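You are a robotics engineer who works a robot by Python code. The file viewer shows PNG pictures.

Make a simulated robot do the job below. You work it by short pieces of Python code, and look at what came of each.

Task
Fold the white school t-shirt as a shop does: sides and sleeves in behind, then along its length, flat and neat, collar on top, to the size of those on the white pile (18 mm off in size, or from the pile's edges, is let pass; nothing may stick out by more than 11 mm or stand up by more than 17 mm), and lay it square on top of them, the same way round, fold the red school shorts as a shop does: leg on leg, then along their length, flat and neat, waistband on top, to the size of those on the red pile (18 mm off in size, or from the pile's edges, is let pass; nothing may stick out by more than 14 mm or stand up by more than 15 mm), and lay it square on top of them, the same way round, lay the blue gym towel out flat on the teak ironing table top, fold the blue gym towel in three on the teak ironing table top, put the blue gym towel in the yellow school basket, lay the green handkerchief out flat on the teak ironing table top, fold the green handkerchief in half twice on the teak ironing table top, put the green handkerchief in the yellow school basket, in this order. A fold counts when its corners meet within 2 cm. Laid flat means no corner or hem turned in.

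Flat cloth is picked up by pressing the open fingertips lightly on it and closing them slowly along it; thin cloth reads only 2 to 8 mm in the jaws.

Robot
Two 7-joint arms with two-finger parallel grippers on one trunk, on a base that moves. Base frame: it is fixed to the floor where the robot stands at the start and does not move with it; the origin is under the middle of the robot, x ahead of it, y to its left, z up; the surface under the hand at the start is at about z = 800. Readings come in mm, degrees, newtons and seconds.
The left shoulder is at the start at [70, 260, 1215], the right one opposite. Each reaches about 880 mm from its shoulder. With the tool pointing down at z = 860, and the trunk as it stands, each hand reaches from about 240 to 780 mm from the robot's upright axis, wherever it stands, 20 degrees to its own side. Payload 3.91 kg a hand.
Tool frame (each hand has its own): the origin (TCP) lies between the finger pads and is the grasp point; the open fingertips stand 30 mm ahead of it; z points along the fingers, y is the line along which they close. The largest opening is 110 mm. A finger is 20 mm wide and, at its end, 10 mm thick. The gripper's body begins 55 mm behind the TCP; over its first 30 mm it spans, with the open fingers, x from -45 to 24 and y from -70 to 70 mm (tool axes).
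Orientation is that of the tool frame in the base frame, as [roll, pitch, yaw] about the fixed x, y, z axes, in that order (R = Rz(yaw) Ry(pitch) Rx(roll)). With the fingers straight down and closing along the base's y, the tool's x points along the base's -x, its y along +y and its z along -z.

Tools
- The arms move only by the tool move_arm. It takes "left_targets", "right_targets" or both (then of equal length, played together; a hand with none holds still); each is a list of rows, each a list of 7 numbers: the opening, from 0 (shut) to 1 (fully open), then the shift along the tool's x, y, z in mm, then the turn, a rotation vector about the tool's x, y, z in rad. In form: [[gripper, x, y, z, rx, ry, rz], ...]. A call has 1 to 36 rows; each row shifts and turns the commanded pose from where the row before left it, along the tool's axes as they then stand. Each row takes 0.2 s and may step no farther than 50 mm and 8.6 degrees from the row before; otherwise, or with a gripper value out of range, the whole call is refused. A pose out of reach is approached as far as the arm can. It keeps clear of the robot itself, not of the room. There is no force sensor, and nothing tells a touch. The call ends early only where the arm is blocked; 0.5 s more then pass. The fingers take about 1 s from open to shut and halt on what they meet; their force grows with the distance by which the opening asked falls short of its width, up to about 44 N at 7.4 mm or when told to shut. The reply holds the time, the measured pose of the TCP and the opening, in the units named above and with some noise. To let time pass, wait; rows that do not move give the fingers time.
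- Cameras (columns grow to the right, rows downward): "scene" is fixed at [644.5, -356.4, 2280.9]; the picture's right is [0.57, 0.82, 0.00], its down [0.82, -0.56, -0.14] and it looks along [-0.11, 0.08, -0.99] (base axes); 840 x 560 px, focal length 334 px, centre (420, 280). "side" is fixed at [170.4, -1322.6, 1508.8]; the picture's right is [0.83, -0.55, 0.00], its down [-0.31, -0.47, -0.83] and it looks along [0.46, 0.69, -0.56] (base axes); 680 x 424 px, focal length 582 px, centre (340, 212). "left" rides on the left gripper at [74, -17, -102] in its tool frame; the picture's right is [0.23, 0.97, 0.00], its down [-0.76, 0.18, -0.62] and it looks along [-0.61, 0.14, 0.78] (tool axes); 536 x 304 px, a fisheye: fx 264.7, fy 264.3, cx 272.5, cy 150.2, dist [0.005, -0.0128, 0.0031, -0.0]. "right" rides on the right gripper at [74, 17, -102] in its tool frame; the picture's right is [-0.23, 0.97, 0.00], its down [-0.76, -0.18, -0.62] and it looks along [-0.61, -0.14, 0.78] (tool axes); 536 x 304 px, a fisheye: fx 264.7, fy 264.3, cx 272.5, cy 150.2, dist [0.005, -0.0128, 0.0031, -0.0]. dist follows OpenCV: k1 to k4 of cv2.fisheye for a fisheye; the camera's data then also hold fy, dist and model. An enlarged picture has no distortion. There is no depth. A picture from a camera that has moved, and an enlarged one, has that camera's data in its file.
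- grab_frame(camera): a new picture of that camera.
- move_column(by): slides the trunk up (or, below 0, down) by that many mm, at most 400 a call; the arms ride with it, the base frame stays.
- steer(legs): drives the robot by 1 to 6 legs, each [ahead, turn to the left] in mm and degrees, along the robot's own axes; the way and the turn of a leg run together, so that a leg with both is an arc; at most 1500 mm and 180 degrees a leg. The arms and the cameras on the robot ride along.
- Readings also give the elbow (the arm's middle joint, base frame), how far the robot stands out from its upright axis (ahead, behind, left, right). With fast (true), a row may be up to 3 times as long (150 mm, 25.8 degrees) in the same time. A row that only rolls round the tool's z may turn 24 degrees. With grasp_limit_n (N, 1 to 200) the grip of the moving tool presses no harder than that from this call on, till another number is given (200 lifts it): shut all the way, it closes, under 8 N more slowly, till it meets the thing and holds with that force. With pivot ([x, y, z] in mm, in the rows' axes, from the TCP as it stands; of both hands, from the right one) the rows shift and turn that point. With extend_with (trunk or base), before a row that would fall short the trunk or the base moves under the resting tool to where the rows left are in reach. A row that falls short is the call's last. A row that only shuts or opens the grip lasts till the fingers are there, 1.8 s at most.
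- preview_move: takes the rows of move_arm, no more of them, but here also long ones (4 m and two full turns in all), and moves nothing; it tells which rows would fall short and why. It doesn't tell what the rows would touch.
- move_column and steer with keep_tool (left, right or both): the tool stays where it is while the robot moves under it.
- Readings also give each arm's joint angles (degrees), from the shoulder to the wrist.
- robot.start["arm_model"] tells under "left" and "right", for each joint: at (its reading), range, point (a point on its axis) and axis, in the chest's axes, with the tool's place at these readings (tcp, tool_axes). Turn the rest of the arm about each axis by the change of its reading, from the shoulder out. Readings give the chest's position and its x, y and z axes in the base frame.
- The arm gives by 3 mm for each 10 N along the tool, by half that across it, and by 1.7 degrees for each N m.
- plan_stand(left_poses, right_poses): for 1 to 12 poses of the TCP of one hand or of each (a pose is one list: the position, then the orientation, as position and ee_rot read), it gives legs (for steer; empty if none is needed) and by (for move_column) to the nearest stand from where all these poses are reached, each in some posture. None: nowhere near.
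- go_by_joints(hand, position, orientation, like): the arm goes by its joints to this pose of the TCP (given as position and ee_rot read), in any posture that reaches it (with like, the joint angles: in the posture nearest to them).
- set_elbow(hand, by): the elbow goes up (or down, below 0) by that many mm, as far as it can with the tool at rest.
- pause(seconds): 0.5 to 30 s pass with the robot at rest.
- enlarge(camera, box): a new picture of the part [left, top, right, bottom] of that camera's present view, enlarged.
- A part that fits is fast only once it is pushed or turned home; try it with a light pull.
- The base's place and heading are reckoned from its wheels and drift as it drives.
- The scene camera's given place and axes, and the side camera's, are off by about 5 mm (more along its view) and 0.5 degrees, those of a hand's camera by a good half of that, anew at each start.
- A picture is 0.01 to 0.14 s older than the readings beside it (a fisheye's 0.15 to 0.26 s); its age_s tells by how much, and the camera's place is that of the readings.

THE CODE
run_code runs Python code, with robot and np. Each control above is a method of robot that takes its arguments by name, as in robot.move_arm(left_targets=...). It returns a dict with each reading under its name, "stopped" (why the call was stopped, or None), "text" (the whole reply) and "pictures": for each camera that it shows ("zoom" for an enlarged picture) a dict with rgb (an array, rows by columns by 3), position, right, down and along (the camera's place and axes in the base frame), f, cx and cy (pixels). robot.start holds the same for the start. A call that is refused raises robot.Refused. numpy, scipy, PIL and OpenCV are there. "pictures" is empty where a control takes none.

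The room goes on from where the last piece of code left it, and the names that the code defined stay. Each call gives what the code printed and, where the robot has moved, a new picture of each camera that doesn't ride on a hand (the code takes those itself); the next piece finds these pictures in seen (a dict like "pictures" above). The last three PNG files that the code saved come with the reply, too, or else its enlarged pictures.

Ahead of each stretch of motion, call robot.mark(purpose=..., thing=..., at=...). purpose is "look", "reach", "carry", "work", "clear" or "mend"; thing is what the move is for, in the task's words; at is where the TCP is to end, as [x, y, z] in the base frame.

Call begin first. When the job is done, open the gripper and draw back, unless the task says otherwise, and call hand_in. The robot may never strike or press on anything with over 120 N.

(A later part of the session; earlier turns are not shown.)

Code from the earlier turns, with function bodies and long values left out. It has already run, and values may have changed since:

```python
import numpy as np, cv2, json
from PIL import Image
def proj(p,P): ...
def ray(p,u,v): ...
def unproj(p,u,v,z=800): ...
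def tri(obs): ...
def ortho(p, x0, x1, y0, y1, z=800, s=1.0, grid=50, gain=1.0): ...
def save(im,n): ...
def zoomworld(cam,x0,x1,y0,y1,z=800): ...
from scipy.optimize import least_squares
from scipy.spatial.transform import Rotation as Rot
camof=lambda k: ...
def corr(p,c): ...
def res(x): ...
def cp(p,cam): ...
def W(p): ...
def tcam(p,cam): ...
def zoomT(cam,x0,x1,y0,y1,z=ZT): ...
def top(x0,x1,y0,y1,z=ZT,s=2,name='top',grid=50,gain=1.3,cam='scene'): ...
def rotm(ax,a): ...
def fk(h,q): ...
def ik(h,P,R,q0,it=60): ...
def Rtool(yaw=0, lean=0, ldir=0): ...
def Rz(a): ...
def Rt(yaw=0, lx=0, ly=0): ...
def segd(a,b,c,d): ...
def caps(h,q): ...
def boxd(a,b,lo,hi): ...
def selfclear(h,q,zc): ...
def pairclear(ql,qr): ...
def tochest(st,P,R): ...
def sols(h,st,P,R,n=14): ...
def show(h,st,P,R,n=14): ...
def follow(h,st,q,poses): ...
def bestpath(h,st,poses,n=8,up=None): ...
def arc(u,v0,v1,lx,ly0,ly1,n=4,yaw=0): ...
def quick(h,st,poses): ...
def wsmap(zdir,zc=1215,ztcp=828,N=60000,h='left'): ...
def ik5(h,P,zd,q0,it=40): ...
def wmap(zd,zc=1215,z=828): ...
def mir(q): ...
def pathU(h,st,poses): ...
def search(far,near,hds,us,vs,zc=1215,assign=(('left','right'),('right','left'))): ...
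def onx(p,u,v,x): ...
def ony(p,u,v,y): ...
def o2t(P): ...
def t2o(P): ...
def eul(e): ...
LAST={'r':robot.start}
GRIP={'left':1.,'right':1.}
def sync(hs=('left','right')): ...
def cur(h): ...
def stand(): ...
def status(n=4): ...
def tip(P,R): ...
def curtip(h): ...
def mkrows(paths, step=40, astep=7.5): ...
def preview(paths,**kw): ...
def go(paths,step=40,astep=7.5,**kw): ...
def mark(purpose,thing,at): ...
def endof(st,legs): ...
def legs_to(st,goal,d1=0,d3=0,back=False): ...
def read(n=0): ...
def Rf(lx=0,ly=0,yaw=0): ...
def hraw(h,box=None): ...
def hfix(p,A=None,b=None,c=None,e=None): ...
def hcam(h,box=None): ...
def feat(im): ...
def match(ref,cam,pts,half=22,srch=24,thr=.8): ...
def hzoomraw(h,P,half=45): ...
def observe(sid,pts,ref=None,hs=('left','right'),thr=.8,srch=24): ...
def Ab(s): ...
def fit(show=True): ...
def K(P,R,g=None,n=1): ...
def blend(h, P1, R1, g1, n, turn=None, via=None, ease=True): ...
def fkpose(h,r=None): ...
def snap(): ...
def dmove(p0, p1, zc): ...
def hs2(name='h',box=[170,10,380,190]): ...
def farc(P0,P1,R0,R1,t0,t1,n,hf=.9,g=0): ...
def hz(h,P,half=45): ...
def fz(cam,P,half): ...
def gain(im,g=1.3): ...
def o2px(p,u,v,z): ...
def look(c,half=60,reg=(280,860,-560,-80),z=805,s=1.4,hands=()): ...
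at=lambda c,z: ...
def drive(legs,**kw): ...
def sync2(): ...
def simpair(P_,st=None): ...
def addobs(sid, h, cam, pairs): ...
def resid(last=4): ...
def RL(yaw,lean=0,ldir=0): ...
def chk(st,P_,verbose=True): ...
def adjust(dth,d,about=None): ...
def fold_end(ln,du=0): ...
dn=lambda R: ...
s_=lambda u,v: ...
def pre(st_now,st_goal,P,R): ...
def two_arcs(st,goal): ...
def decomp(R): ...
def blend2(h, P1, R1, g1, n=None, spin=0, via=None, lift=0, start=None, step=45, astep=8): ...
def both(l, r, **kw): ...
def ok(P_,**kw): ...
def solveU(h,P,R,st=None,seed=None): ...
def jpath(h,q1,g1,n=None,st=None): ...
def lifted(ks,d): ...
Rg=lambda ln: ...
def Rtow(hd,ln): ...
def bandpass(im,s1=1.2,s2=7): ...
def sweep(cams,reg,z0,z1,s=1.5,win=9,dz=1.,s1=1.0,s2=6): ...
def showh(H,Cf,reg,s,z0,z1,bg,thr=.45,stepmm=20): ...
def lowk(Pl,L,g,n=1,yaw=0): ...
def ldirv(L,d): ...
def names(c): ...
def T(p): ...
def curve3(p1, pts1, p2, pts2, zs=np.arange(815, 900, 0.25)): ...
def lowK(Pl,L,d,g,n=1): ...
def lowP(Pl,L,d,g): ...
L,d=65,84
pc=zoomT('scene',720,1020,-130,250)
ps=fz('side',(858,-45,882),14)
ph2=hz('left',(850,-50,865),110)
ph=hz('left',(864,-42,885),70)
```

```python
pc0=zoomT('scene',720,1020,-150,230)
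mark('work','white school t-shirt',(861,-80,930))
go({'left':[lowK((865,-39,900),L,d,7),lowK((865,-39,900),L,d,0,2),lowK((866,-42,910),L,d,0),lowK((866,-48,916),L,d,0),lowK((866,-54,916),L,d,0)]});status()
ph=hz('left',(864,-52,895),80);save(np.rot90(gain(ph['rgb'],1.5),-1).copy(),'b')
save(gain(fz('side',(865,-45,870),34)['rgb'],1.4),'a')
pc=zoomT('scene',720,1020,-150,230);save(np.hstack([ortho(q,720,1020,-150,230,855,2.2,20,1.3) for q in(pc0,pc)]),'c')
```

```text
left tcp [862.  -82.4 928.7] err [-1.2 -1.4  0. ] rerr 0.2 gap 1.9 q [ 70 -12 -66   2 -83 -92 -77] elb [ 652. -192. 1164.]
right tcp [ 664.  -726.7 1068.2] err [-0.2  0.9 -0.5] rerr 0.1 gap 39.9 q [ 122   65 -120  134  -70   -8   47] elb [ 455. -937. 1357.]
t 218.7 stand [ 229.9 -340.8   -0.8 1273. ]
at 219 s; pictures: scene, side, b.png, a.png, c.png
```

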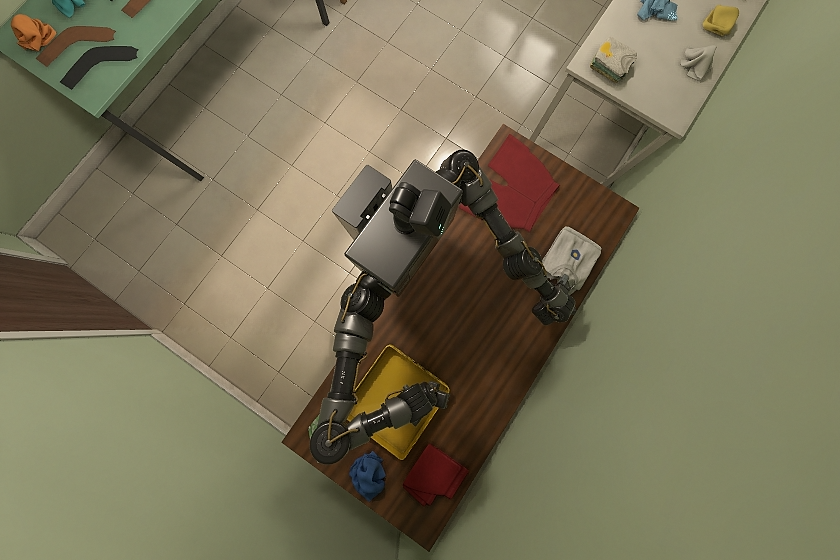

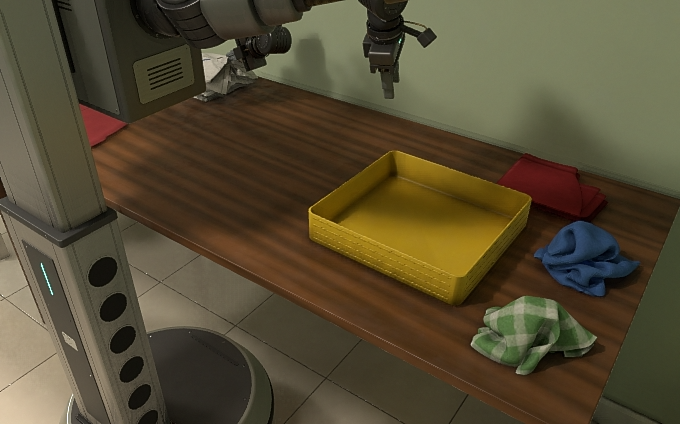

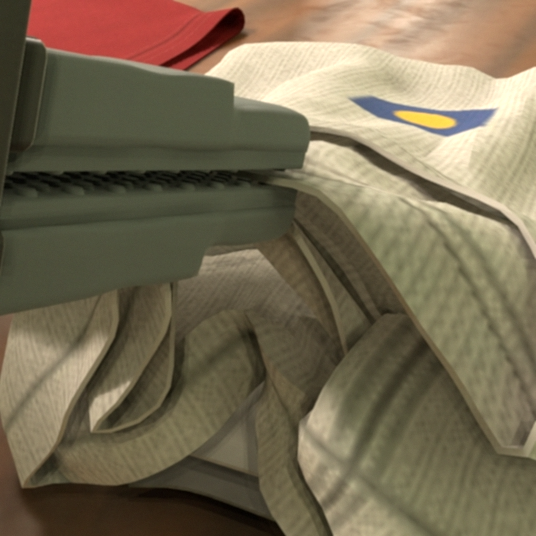

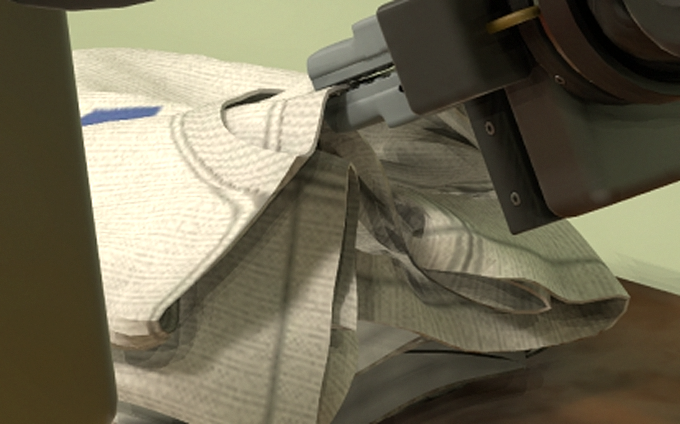

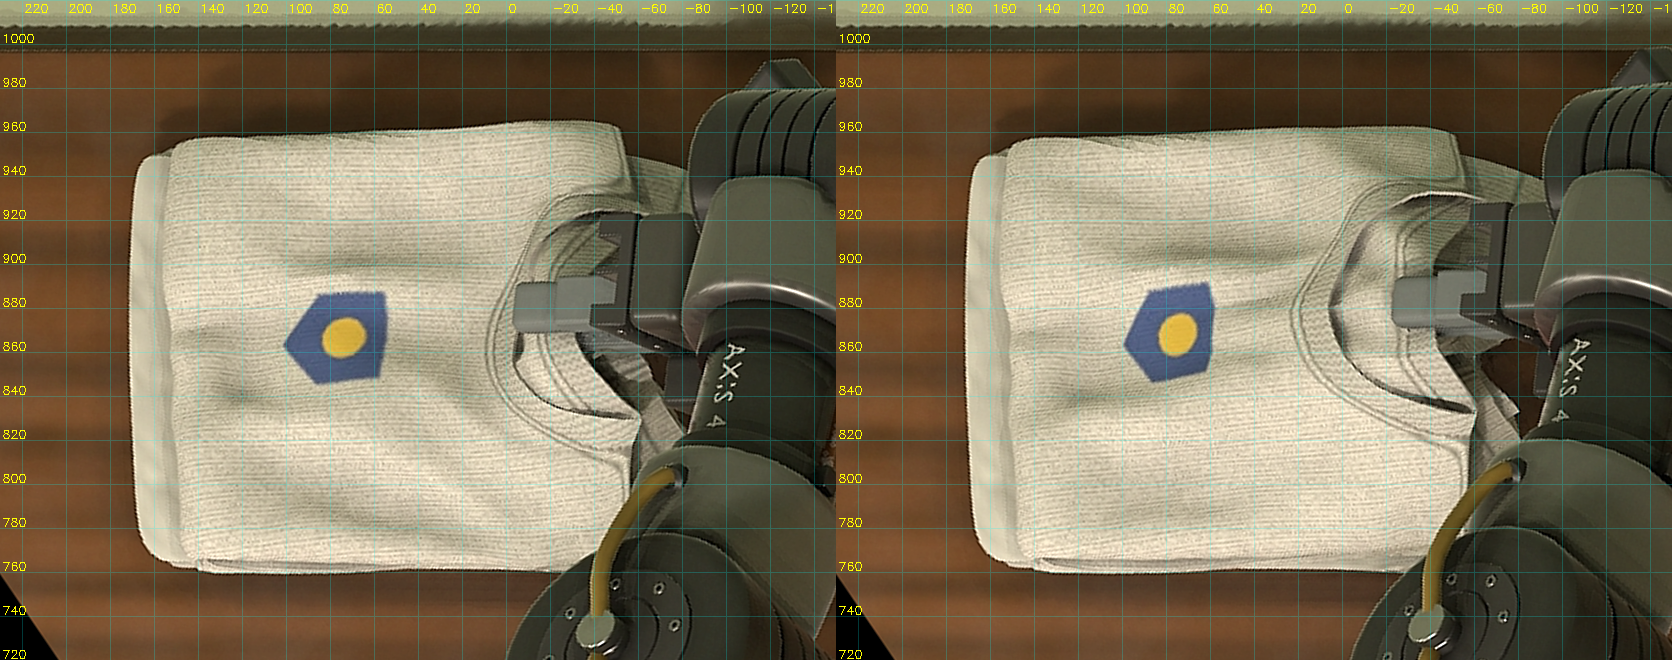

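```python
ks=[lowK((866,-61,905),L,d,0),lowK((866,-66,890),L,d,0),lowK((866,-69,876),L,d,0),lowK((866,-69,866),L,d,0),lowK((866,-68,866),L,d,8),lowK((866,-68,866),L,d,18)]
go({'left':ks})
save(gain(fz('side',(865,-60,860),34)['rgb'],1.4),'a')
mark('clear','white school t-shirt',(880,-150,890))
go({'left':[lowK((868,-78,868),L,d,22),lowK((871,-92,873),L,d,26),lowK((876,-115,876),L,d,30)]});status()
ph=hz('left',(864,-70,855),100);save(np.rot90(gain(ph['rgb'],1.4),-1).copy(),'b')
pc=zoomT('scene',720,1020,-150,230);save(ortho(pc,720,1020,-150,230,852,3,20,1.3),'c')
save(np.vstack([np.array(Image.open('a.png')),gain(fz('side',(865,-60,860),34)['rgb'],1.4)]),'a')
```

```text
left tcp [ 874.2 -135.   903.1] err [0.4 0.8 0.8] rerr 0.6 gap 30.6 q [  64  -12  -58   12  -52 -104 -103] elb [ 638. -190. 1133.]
right tcp [ 664.1 -726.3 1068.3] err [-0.1  1.3 -0.4] rerr 0.1 gap 39.9 q [ 122   65 -120  134  -70   -8   47] elb [ 457. -939. 1358.]
t 221.9 stand [ 231.3 -341.2   -0.8 1272.3]
at 222 s; pictures: scene, side, b.png, c.png, a.png
```

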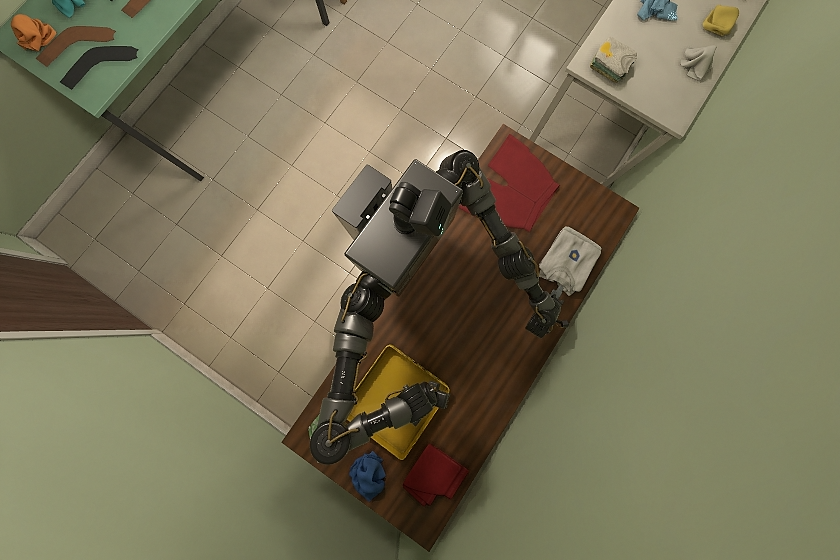

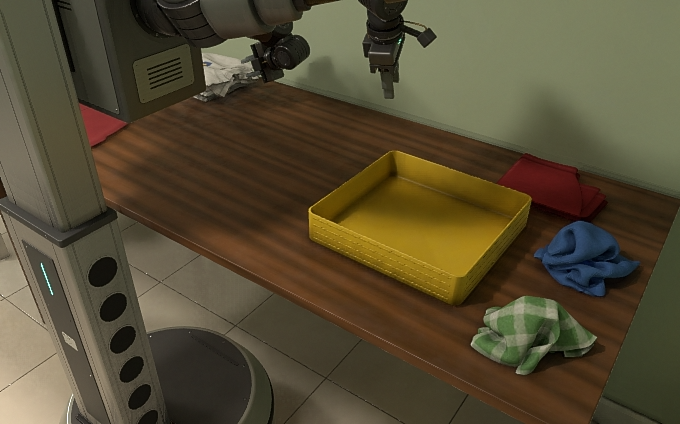

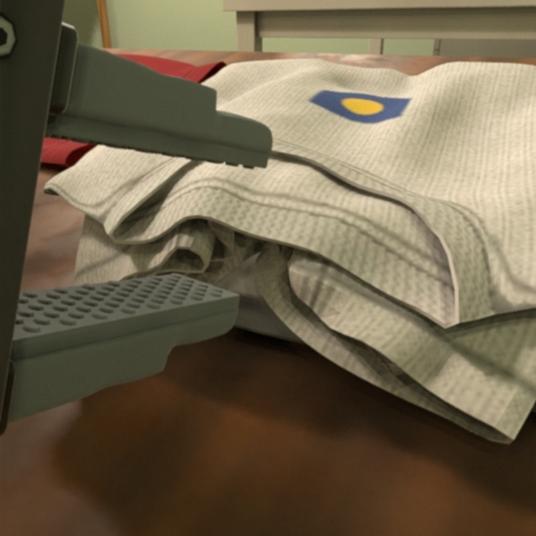

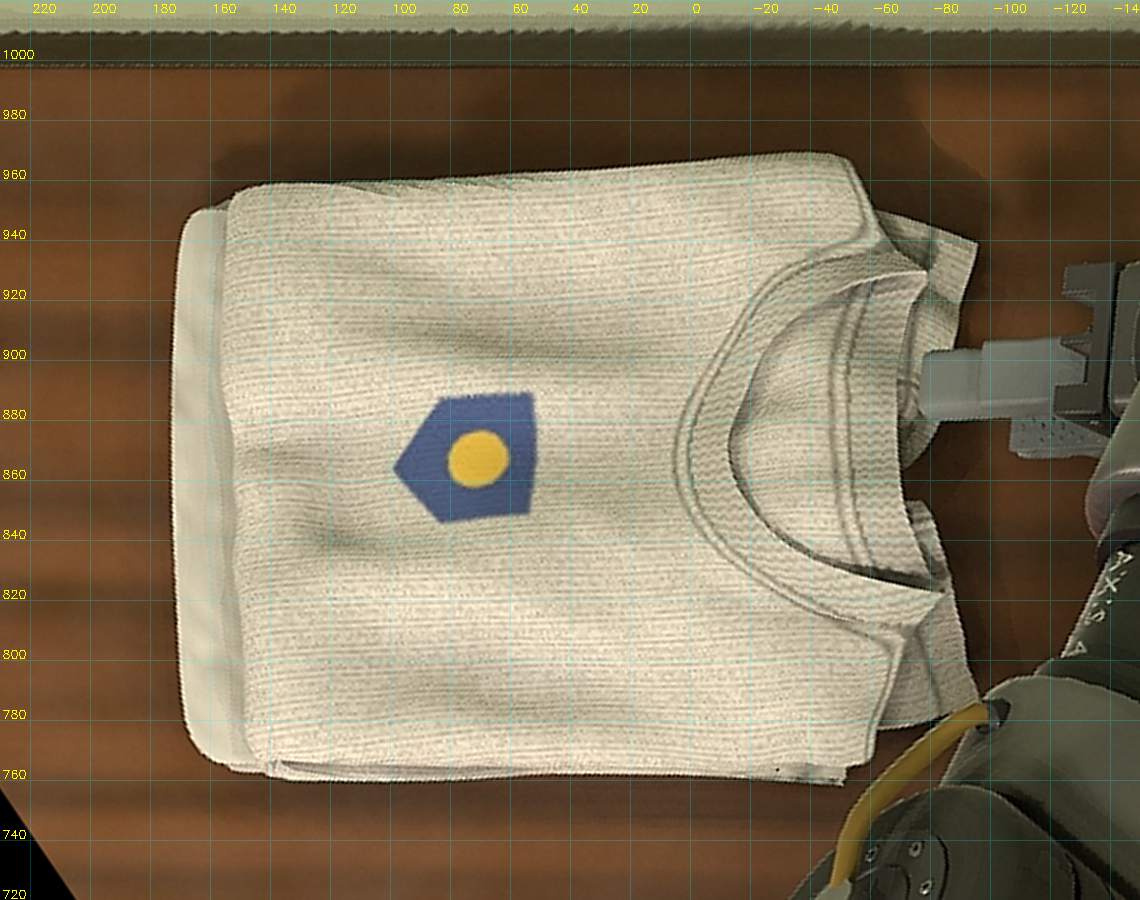

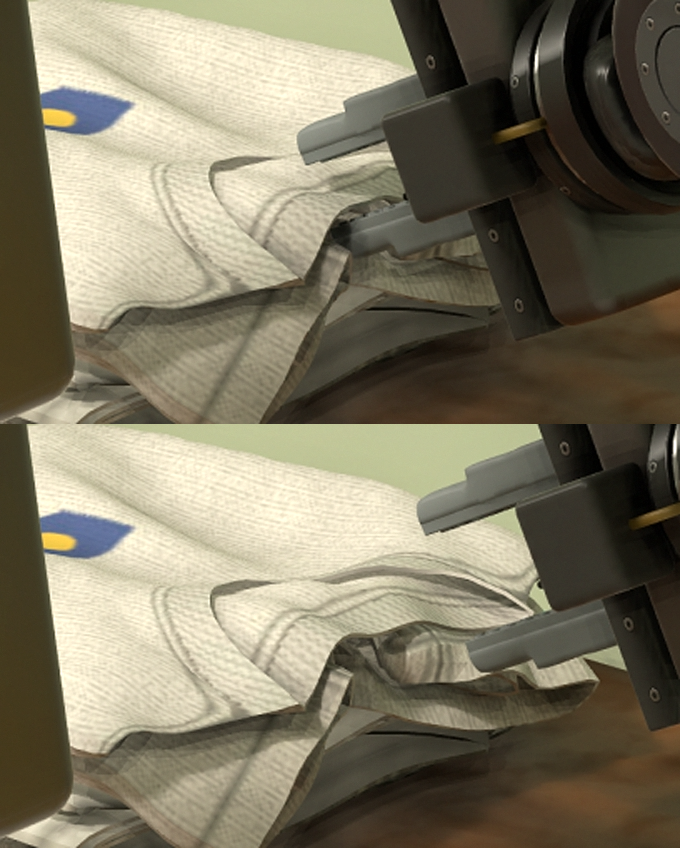

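```python
ps=fz('side',(865,-60,860),34)
def unrot(x,y,n=536): return (y,n-1-x)
print('far corner',tri([(ps,597,259),(pc,*o2px(pc,938.5,-96,852)),(ph,*unrot(512,441))]))
print('far tip',tri([(ps,527,186),(pc,*o2px(pc,929,-79,852)),(ph,*unrot(450,326))]))
print('near tip',tri([(ps,305,283),(pc,*o2px(pc,822,-84,852))]))
print('far main edge',curve3(ps,[(400,290),(450,299),(500,305),(550,295)],ph,[unrot(*a) for a in((258,290),(290,335),(335,368),(400,400),(460,425),(505,443))]))
ps2=fz('side',(850,-60,840),42);save(gain(ps2['rgb'],1.5),'a')
ph2=hz('left',(925,-85,840),70);save(np.rot90(gain(ph2['rgb'],1.6),-1).copy(),'b')
```

```text
far corner (array([947.85, -85.73, 826.29]), [1.0456111972771294, 2.0091844159286674, 2.3304050348019927])
far tip (array([928.92, -77.7 , 853.39]), [1.513512877545604, 1.7485744443398512, 1.5094843051955642])
near tip (array([820.8 , -87.  , 859.02]), [0.8217527569443286, 0.8217527569442571])
far main edge [[877.6 -68.8 834.2   0.3]
 [893.2 -73.9 827.5   0.1]
 [917.4 -70.9 817.    0.3]
 [936.1 -74.4 815.    6.6]]
at 222 s; pictures: a.png, b.png
```

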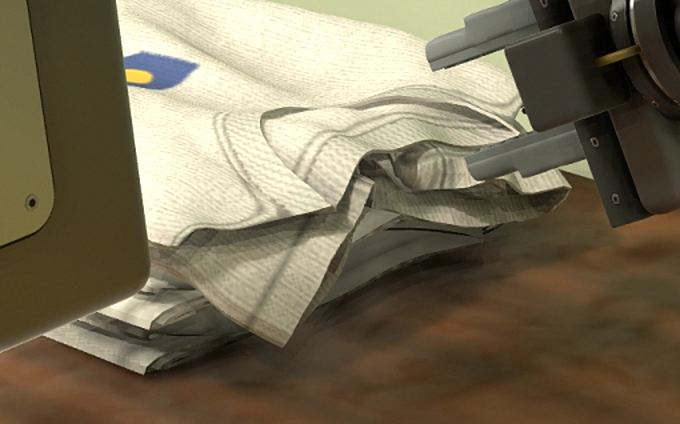

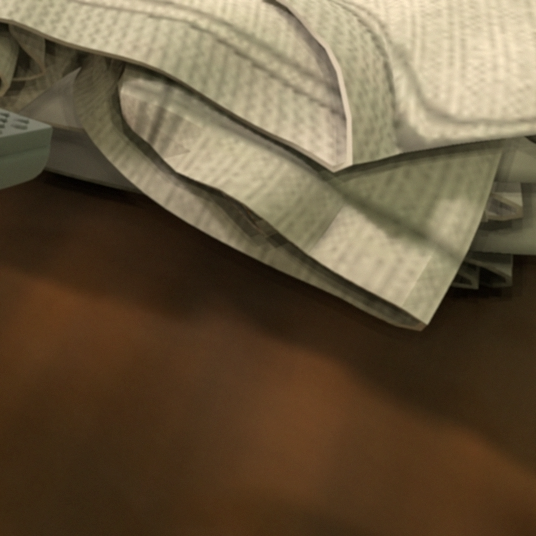

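```python
side_edge=[(150,258),(195,291),(240,322),(283,347)]
print(curve3(pc,[o2px(pc,u,v,852) for u,v in((777,-65),(779,-75),(782,-85),(785,-94))],ps2,side_edge,zs=np.arange(802,860,.25)))
print(curve3(pc,[o2px(pc,u,v,852) for u,v in((790,-95),(805,-91),(820,-87),(835,-84),(850,-80))],ps2,[(283,347),(310,300),(335,255),(352,215),(362,195),(373,180)],zs=np.arange(802,870,.25)))
print('pile near corner',tri([(ps2,152,329),(pc,*o2px(pc,760,-52,852))]), tri([(ps2,146,373),(pc,*o2px(pc,760,-52,852))]))
pz=fz('scene',(790,-70,835),14);save(ortho(pz,740,850,-125,-15,830,7,10,1.3),'c')
save(gain(fz('side',(790,-65,830),20)['rgb'],1.7),'a')
```

```text
[[781.8 -57.1 829.2   0.1]
 [785.  -65.4 823.8   0.2]
 [789.3 -73.7 818.    0.1]
 [793.5 -81.2 812.8   0.2]]
[[797.  -84.7 820.2   0. ]
 [810.1 -83.7 829.8   0.1]
 [822.9 -83.  839.8   0.1]
 [834.  -85.3 855.8   0.1]
 [847.6 -83.  860.8   4. ]]
pile near corner (array([766.92, -40.62, 818.98]), [0.531003830442772, 0.5310038304428001]) (array([770.13, -32.28, 798.28]), [0.7842128055732148, 0.7842128055732368])
at 222 s; pictures: c.png, a.png
```

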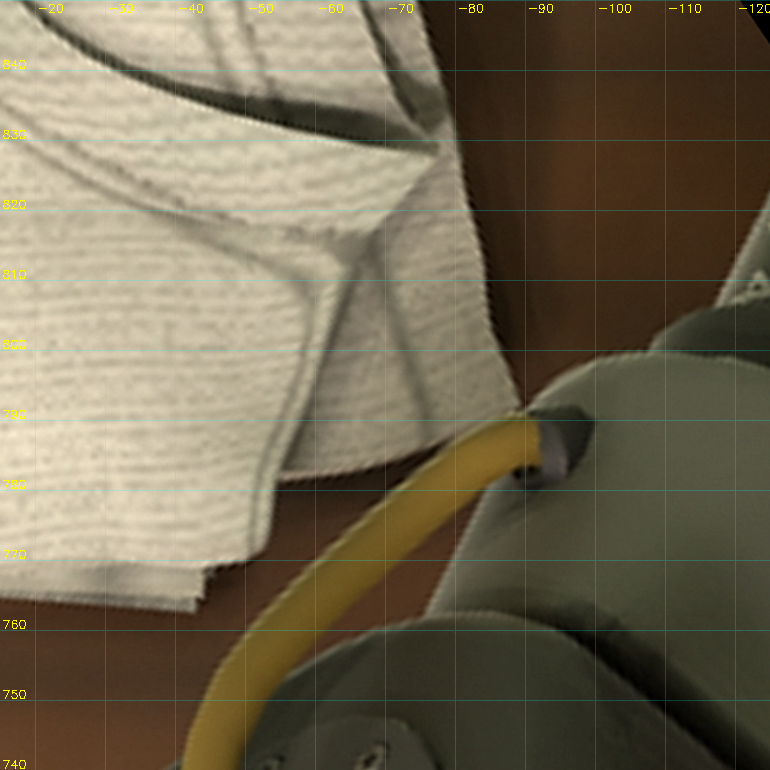

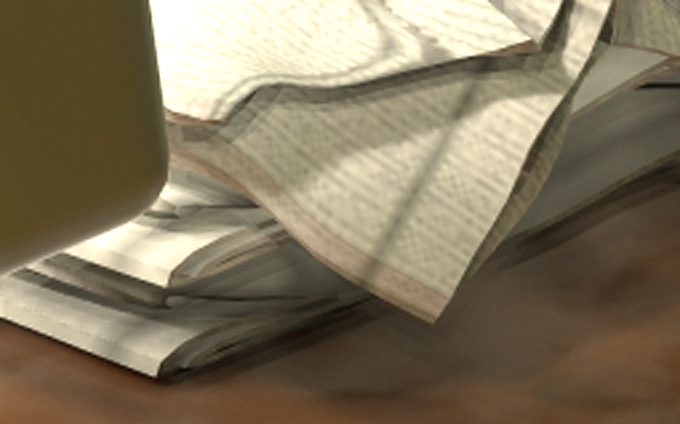

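```python
R1=RL(-90,0,0)
mark('mend','white school t-shirt',(864,112,880))
ks=blend2('left',(864,112,885),R1,96,via=(872,-70,945))
print(ok({'left':ks+[K((864,112,849),R1,96),K((864,142,849),R1,96)]}))
go({'left':ks+[K((864,112,866),R1,96),K((864,112,855),R1,96),K((864,112,849),R1,96)]});status()
save(gain(hcam('left',[130,0,410,200])['rgb'],1.2),'b')
save(gain(fz('side',(865,20,850),50)['rgb'],1.4),'a')
```

```text
(False, 'left hand would fall short: row 4, 5, 6, 7, 8, 9, 10, 11, 12, 13, 14, 15, 17 (row 4: joint 5 at its end (1 is at the shoulder); short by 10.0 mm and 6.0 degrees; another posture of the arm reaches the last pose; with extend_with the robot looks for a place from which the rows are in reach)')
LARGE ERROR 232.1515483852617 t: 223.1
left_position: [867.2, 203.6, 922.9]
left_ee_rot: [-130.1, 14.2, 4.1]
left_finger_gap: 47.5
left_joint angles: [72.1, -10.2, -56.6, 6.0, -83.0, -88.0, -97.5]
left_elbow: [690.7, 67.4, 1173.3]
left hand out of reach, approached as far as the arm can: row 4 (row 4: joint 5 at its end (1 is at the shoulder); short by 10.0 mm and 6.0 degrees)
right_position: [893.5, -441.2, 1068.2]
right_ee_rot: [-160.4, -3.5, -50.7]
right_finger_gap: 39.9
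right_joint angles: [121.8, 65.4, -120.4, 134.3, -69.5, -8.3, 46.6]
right_elbow: [776.5, -713.5, 1357.6]
left joints allow a turn about the tool's z of: [70.0, -270.0]
trunk travel left (down, up): [-783.0, 157.0]
robot x, y, heading: [349.6, -244.6, 
Traceback (most recent call last):
  File "code118", line 5, in <module>
    go({'left':ks+[K((864,112,866),R1,96),K((864,112,855),R1,96),K((864,112,849),R1,96)]});status()
    ~~^^^^^^^^^^^^^^^^^^^^^^^^^^^^^^^^^^^^^^^^^^^^^^^^^^^^^^^^^^^^^^^^^^^^^^^^^^^^^^^^^^^^
  File "code17", line 58, in go
    if e>12: print('LARGE ERROR',e,r['text'][:700]);sync(list(rows));raise RuntimeError('short')
                                                                     ^^^^^^^^^^^^^^^^^^^^^^^^^^^
RuntimeError: short
at 223 s; pictures: scene, side
```

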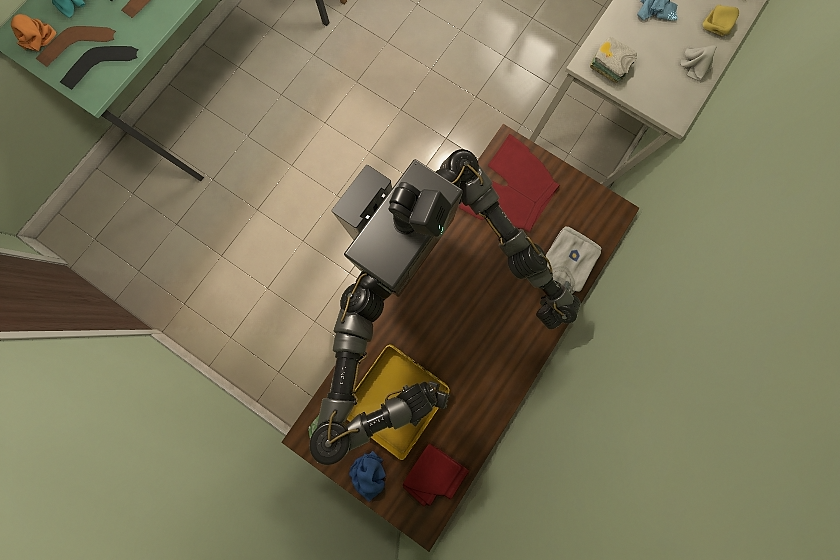

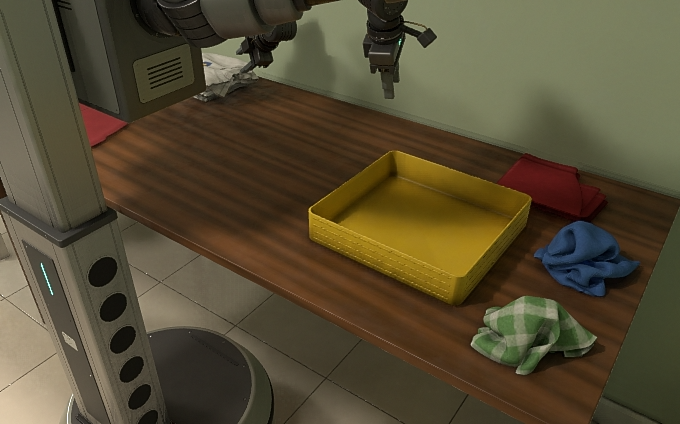

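```python
def gok(P_,**kw):
    o,t=ok(P_)
    if not o: raise RuntimeError('preview: '+t[:400])
    return go(P_,**kw)
sync2();print(curtip('left'))
q1=solveU('left',(864,112,900),R1,seed=[90,40,-120,60,-60,20,-140]);print(np.degrees(q1).round())
ks=jpath('left',q1,96)
for k in ks: print(np.round(k[0]+k[1][:,2]*30),np.round(k[1][:,2],2),np.round(k[0]+k[1]@np.array([74,-17,-102.])))
print(ok({'left':ks}))
```

```text
[874.01 -92.33 904.44]
[  94.   34. -128.   53.  -62.   23. -155.]
[897. -75. 910.] [ 0.11  0.74 -0.66] [ 958. -188.  994.]
[919. -59. 916.] [ 0.15  0.7  -0.7 ] [ 974. -170. 1005.]
[939. -44. 922.] [ 0.19  0.66 -0.73] [ 987. -154. 1016.]
[957. -29. 928.] [ 0.23  0.61 -0.76] [ 997. -139. 1025.]
[971. -15. 932.] [ 0.26  0.56 -0.78] [1003. -125. 1033.]
[980.  -1. 935.] [ 0.29  0.51 -0.81] [1006. -110. 1039.]
[985.  12. 936.] [ 0.3   0.46 -0.84] [1005.  -95. 1042.]
[985.  27. 935.] [ 0.3   0.4  -0.86] [ 999.  -79. 1043.]
[979.  41. 932.] [ 0.29  0.34 -0.89] [ 990.  -62. 1043.]
[968.  55. 927.] [ 0.26  0.28 -0.92] [ 976.  -44. 1041.]
[950.  70. 920.] [ 0.22  0.22 -0.95] [ 957.  -25. 1039.]
[927.  85. 913.] [ 0.16  0.15 -0.98] [ 935.   -5. 1036.]
[898.  99. 906.] [ 0.08  0.08 -0.99] [ 910.   16. 1033.]
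[864. 112. 900.] [ 0. -0. -1.] [ 881.   38. 1032.]
(True, 'every row is in reach')
at 223 s; pictures: scene, side
```

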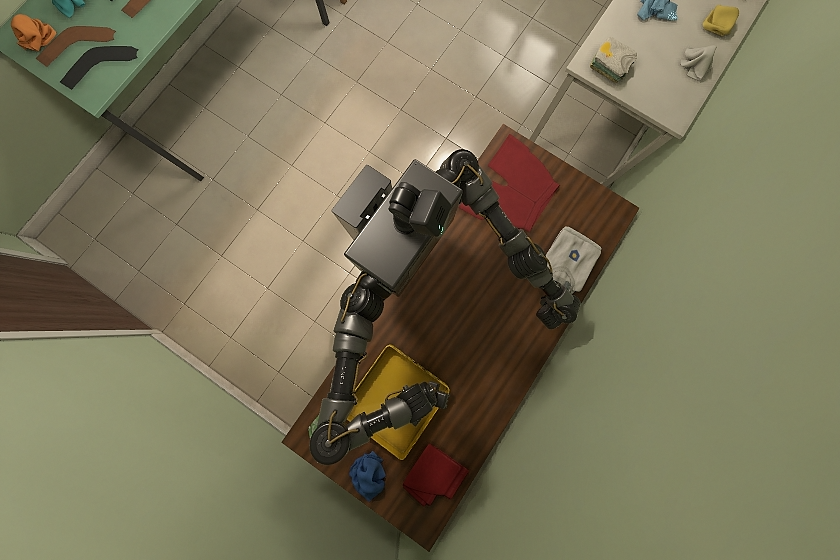

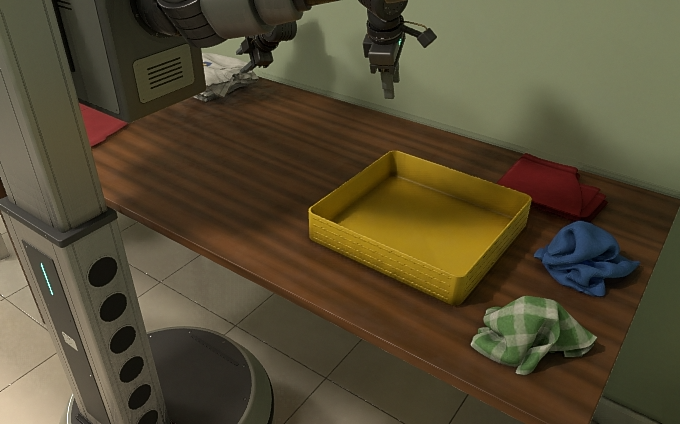

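```python
def variants():
    P0=curtip('left');n=len(ks)
    for f in(0.0,0.25,0.45):
        out=[]
        for i,k in enumerate(ks):
            t=(i+1)/n;tp=k[0]+k[1][:,2]*30;ul=P0[0]+(864-P0[0])*t
            out.append(K((ul+f*(tp[0]-ul),tp[1],tp[2]),k[1],k[2]*110))
        yield f,out
for f,o in variants():
    print(f,max((k[0]+k[1]@np.array([74,-17,-102.]))[0] for k in o).round(),ok({'left':o+[K((864,112,849),R1,96),K((864,142,849),R1,96)]}))
```

```text
0.0 934.0 (False, 'left hand would fall short: row 1, 2, 3, 4, 5, 6, 7, 8, 9, 10, 11, 12, 13, 14, 15, 16, 19 (row 1: joint 4, 5 at its end (1 is at the shoulder); short by 17.0 mm and 3.0 degrees; another posture of the arm reaches the last pose; with extend_with the robot looks for a place from which the rows are in reach)')
0.25 940.0 (False, 'left hand would fall short: row 1, 2, 3, 4, 5, 6, 7, 8, 9, 10, 11, 12, 13, 14, 15, 16, 19 (row 1: joint 4, 5 at its end (1 is at the shoulder); short by 16.0 mm and 3.0 degrees; another posture of the arm reaches the last pose; with extend_with the robot looks for a place from which the rows are in reach)')
0.45 950.0 (False, 'left hand would fall short: row 1, 2, 3, 4, 5, 6, 7, 8, 9, 10, 11, 12, 13, 14, 15, 16, 19 (row 1: joint 4, 5 at its end (1 is at the shoulder); short by 17.0 mm and 3.0 degrees; another posture of the arm reaches the last pose; with extend_with the robot looks for a place from which the rows are in reach)')
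at 223 s; pictures: scene, side
```

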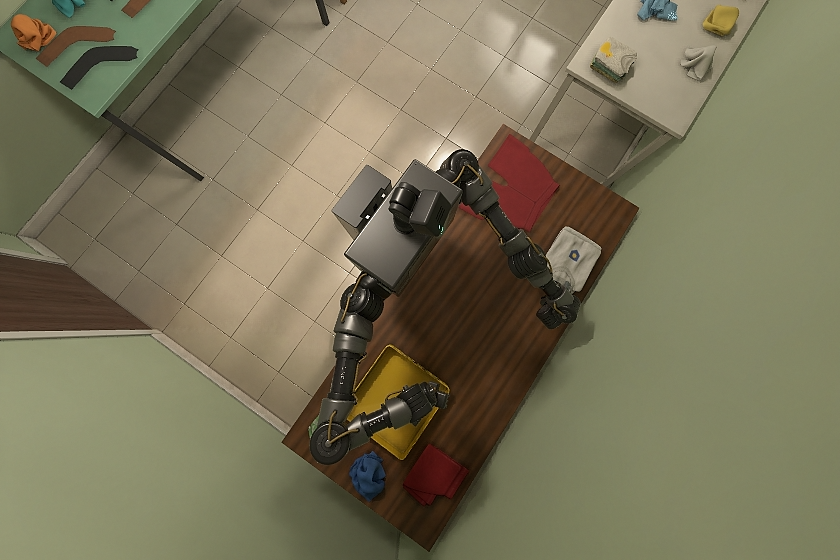

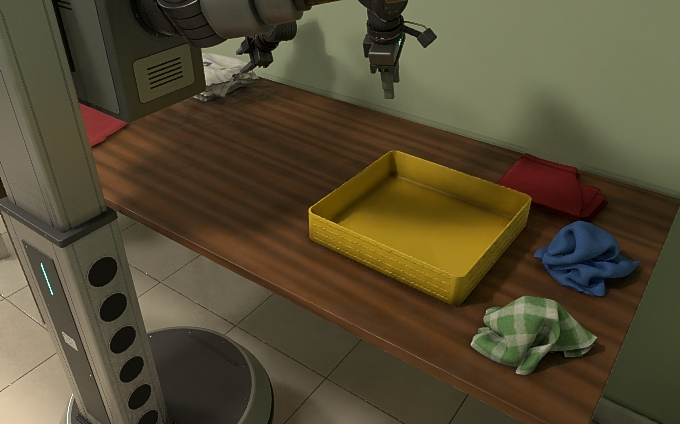

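```python
def jpath2(h,q1,g1,qm,st=None,n=None):
    st=st or stand();q0=np.radians(LAST['r'][h+'_joint angles']);M=Rz(st[2]);o=np.array([st[0],st[1],st[3]]);g0=GRIP[h]*110
    Q=lambda t:(1-t)**2*q0+2*t*(1-t)*((q0+q1)/2+qm)+t*t*q1
    def pose(t):
        p,R,_,_=fk(h,Q(t));return M@p+o,M@R
    if n is None:
        ps=[pose(t) for t in np.linspace(0,1,41)]
        n=int(np.ceil(40*max(max(np.linalg.norm(a[0]-b[0]) for a,b in zip(ps,ps[1:]))/44,max(np.degrees(Rot.from_matrix(a[1].T@b[1]).magnitude()) for a,b in zip(ps,ps[1:]))/7.4)))
    e=cur(h)[0]-pose(0)[0]
    return [(pose(i/n)[0]+e*(1-i/n),pose(i/n)[1],(g0+(g1-g0)*i/n)/110,1) for i in range(1,n+1)]
st=stand()
def res(x):
    kk=jpath2('left',q1,96,np.append(x,0),st,10);tp=np.array([k[0]+k[1][:,2]*30 for k in kk])
    t=np.arange(1,11)/10;line=curtip('left')[None]*(1-t[:,None])+np.array([864,112,900.])*t[:,None]+np.outer(np.sin(np.pi*t),[15,0,30])
    return np.concatenate([(tp-line).ravel()*.1,x*[8,8,8,8,25,8]])
x=least_squares(res,np.zeros(6)).x;print(np.degrees(x).round())
ks=jpath2('left',q1,96,np.append(x,0),st)
for k in ks: print(np.round(k[0]+k[1][:,2]*30),np.round(k[1][:,2],2),np.round(k[0]+k[1]@np.array([74,-17,-102.])))
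print(ok({'left':ks+[K((864,112,849),R1,96),K((864,142,849),R1,96)]}))
```

```text
[  1.   6.  -5.   3. -21.  34.]
[891. -75. 902.] [ 0.08  0.7  -0.71] [ 954. -183.  988.]
[903. -59. 902.] [ 0.09  0.62 -0.78] [ 965. -162.  996.]
[912. -45. 903.] [ 0.09  0.55 -0.83] [ 971. -143. 1003.]
[918. -30. 905.] [ 0.09  0.48 -0.87] [ 975. -125. 1010.]
[920. -15. 908.] [ 0.08  0.42 -0.91] [ 975. -107. 1016.]
[920.  -1. 910.] [ 0.07  0.35 -0.93] [ 972.  -90. 1022.]
[918.  14. 912.] [ 0.06  0.3  -0.95] [ 967.  -73. 1026.]
[913.  28. 913.] [ 0.05  0.24 -0.97] [ 960.  -57. 1030.]
[908.  43. 913.] [ 0.04  0.2  -0.98] [ 951.  -40. 1033.]
[901.  57. 912.] [ 0.03  0.15 -0.99] [ 940.  -24. 1034.]
[892.  72. 910.] [ 0.02  0.11 -0.99] [ 927.   -8. 1035.]
[883.  86. 908.] [ 0.01  0.07 -1.  ] [ 913.    8. 1035.]
[874.  99. 904.] [ 0.    0.03 -1.  ] [ 898.   23. 1034.]
[864. 112. 900.] [ 0. -0. -1.] [ 881.   38. 1032.]
(False, 'left hand would fall short: row 4 (row 4: joint 4, 5 at its end (1 is at the shoulder); short by 19.0 mm and 6.0 degrees; another posture of the arm reaches the last pose; with extend_with the robot looks for a place from which the rows are in reach)')
at 223 s; pictures: scene, side
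```

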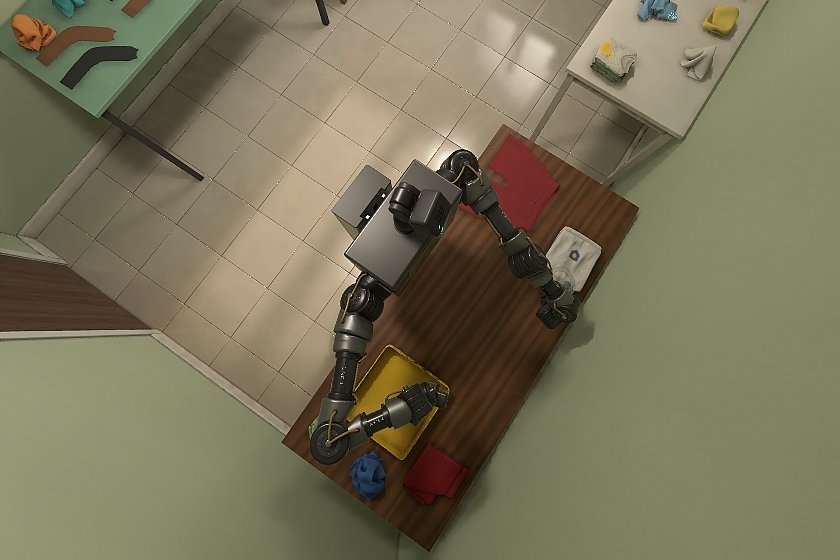

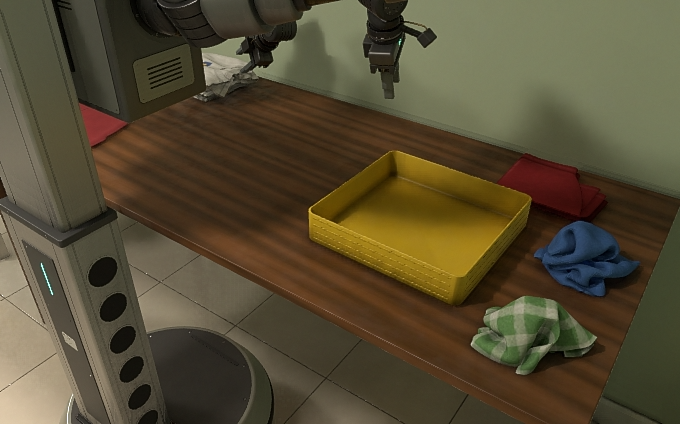

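```python
for name,xx in (('a',x*.7),('b',x*.5),('c',np.radians([1,6,-5,-3,-10,34])),('d',np.radians([-4,8,-15,3,-10,40])),('e',np.radians([-6,6,-5,0,-8,30]))):
    kk=jpath2('left',q1,96,np.append(xx,0),st)
    print(name,max((k[0]+k[1]@np.array([74,-17,-102.]))[0] for k in kk).round(),max((k[0]+k[1][:,2]*30)[0] for k in kk).round(),min((k[0]+k[1][:,2]*30)[2]-abs(k[1][2,1])*(k[2]*55+10) for k in kk).round(),ok({'left':kk+[K((864,112,849),R1,96),K((864,142,849),R1,96)]})[1][:120])
```

```text
a 984.0 939.0 866.0 every row is in reach
b 990.0 953.0 866.0 every row is in reach
c 989.0 943.0 861.0 every row is in reach
d 974.0 920.0 850.0 every row is in reach
e 976.0 927.0 847.0 every row is in reach
at 223 s; pictures: scene, side
```

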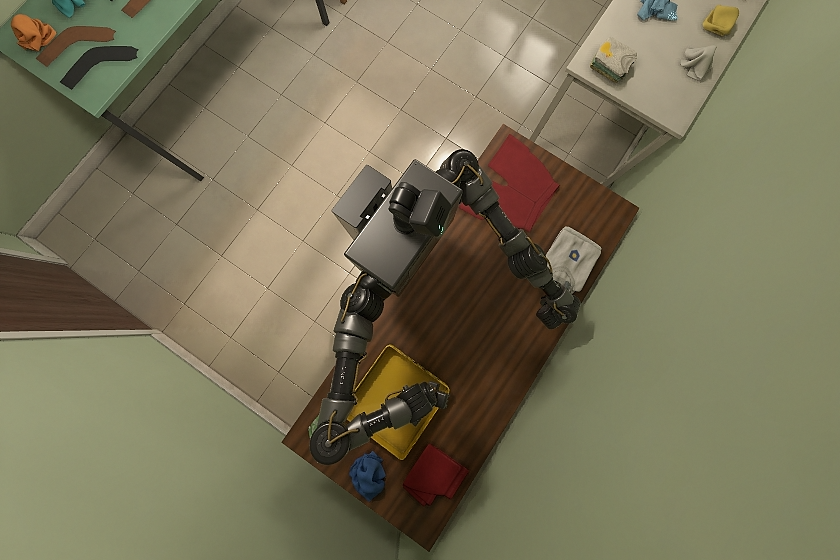

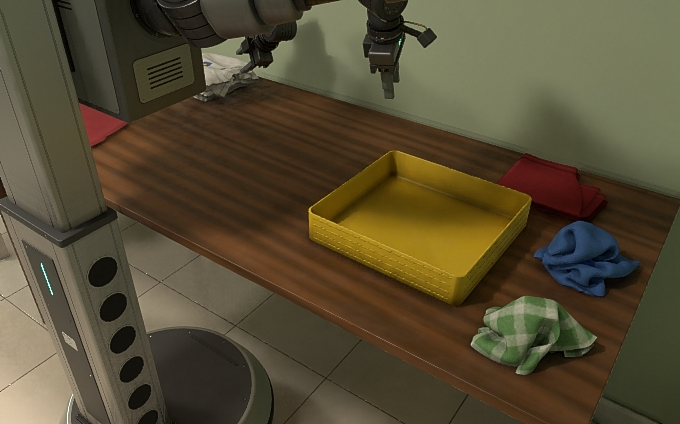

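```python
kk=jpath2('left',q1,96,np.append(x*.7,0),st);n=len(kk)
gs=np.interp(np.arange(1,n+1)/n,[0,.15,.45,1],[40,18,18,96]);kk=[(k[0],k[1],g/110,1) for k,g in zip(kk,gs)]
mark('mend','white school t-shirt',(864,112,880))
gok({'left':kk+[K((864,112,872),R1,96),K((864,112,857),R1,96),K((864,112,850),R1,96)]});status()
save(gain(hcam('left',[130,0,410,200])['rgb'],1.2),'b')
save(gain(fz('side',(865,20,850),50)['rgb'],1.4),'a')
```

```text
left tcp [865.  111.6 880.3] err [ 1.  -0.4  0.3] rerr 0.2 gap 96.2 q [  82   32 -110   39  -69   14 -168] elb [ 639.   88. 1219.]
right tcp [ 663.5 -726.9 1068.3] err [-0.6  0.8 -0.9] rerr 0.0 gap 39.9 q [ 122   65 -120  134  -70   -8   47] elb [ 456. -937. 1356.]
t 227.0 stand [ 230.  -341.7   -0.8 1272.4]
at 227 s; pictures: scene, side, b.png, a.png
```

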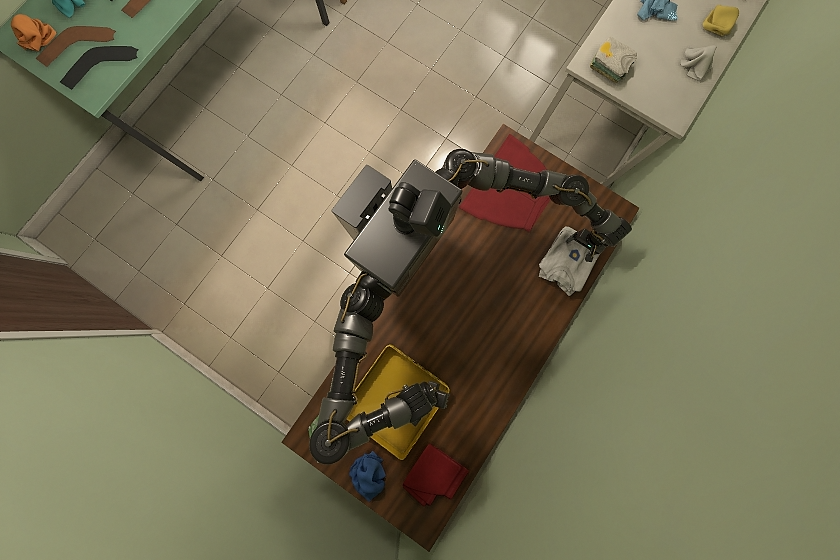

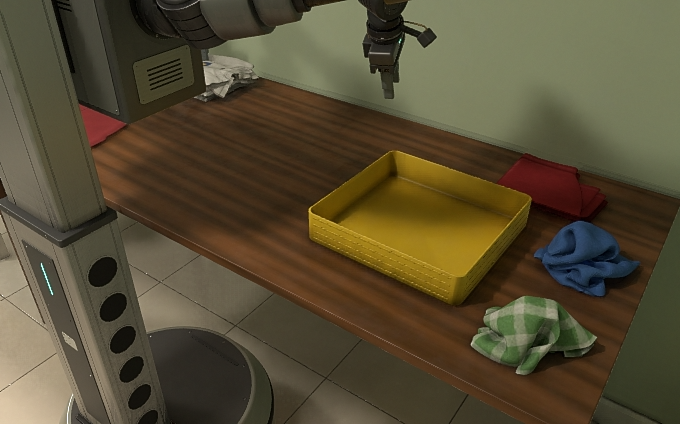

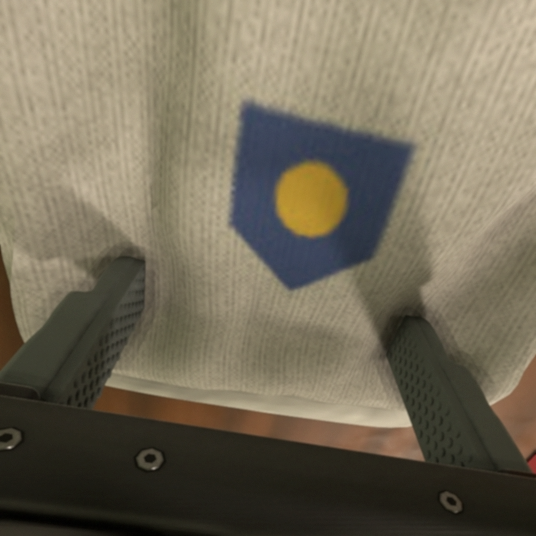

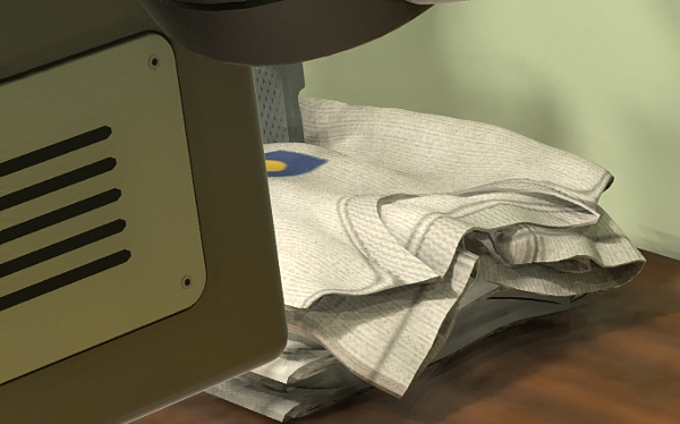

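```python
pc0=zoomT('scene',720,1020,-150,230)
mark('mend','white school t-shirt',(864,140,878))
go({'left':[K((864,112,847.5),R1,96)]+[K((864,v,847.5),R1,96) for v in(117,122,127)]});status()
pc=zoomT('scene',720,1020,-150,230);save(np.hstack([ortho(q,720,1020,-150,230,852,2.2,20,1.3) for q in(pc0,pc)]),'c')
save(gain(fz('side',(865,-30,850),42)['rgb'],1.4),'a')
```

```text
left tcp [865.6 124.2 880.1] err [ 1.6 -2.8  2.6] rerr 0.6 gap 96.2 q [  84   32 -118   39  -65   21 -167] elb [ 640.   88. 1225.]
right tcp [ 662.7 -726.2 1068.6] err [-1.3  1.5 -0.6] rerr 0.1 gap 39.9 q [ 122   65 -120  134  -70   -8   47] elb [ 453. -936. 1356.]
t 228.2 stand [ 229.8 -342.1   -0.8 1272.8]
at 228 s; pictures: scene, side, c.png, a.png
```

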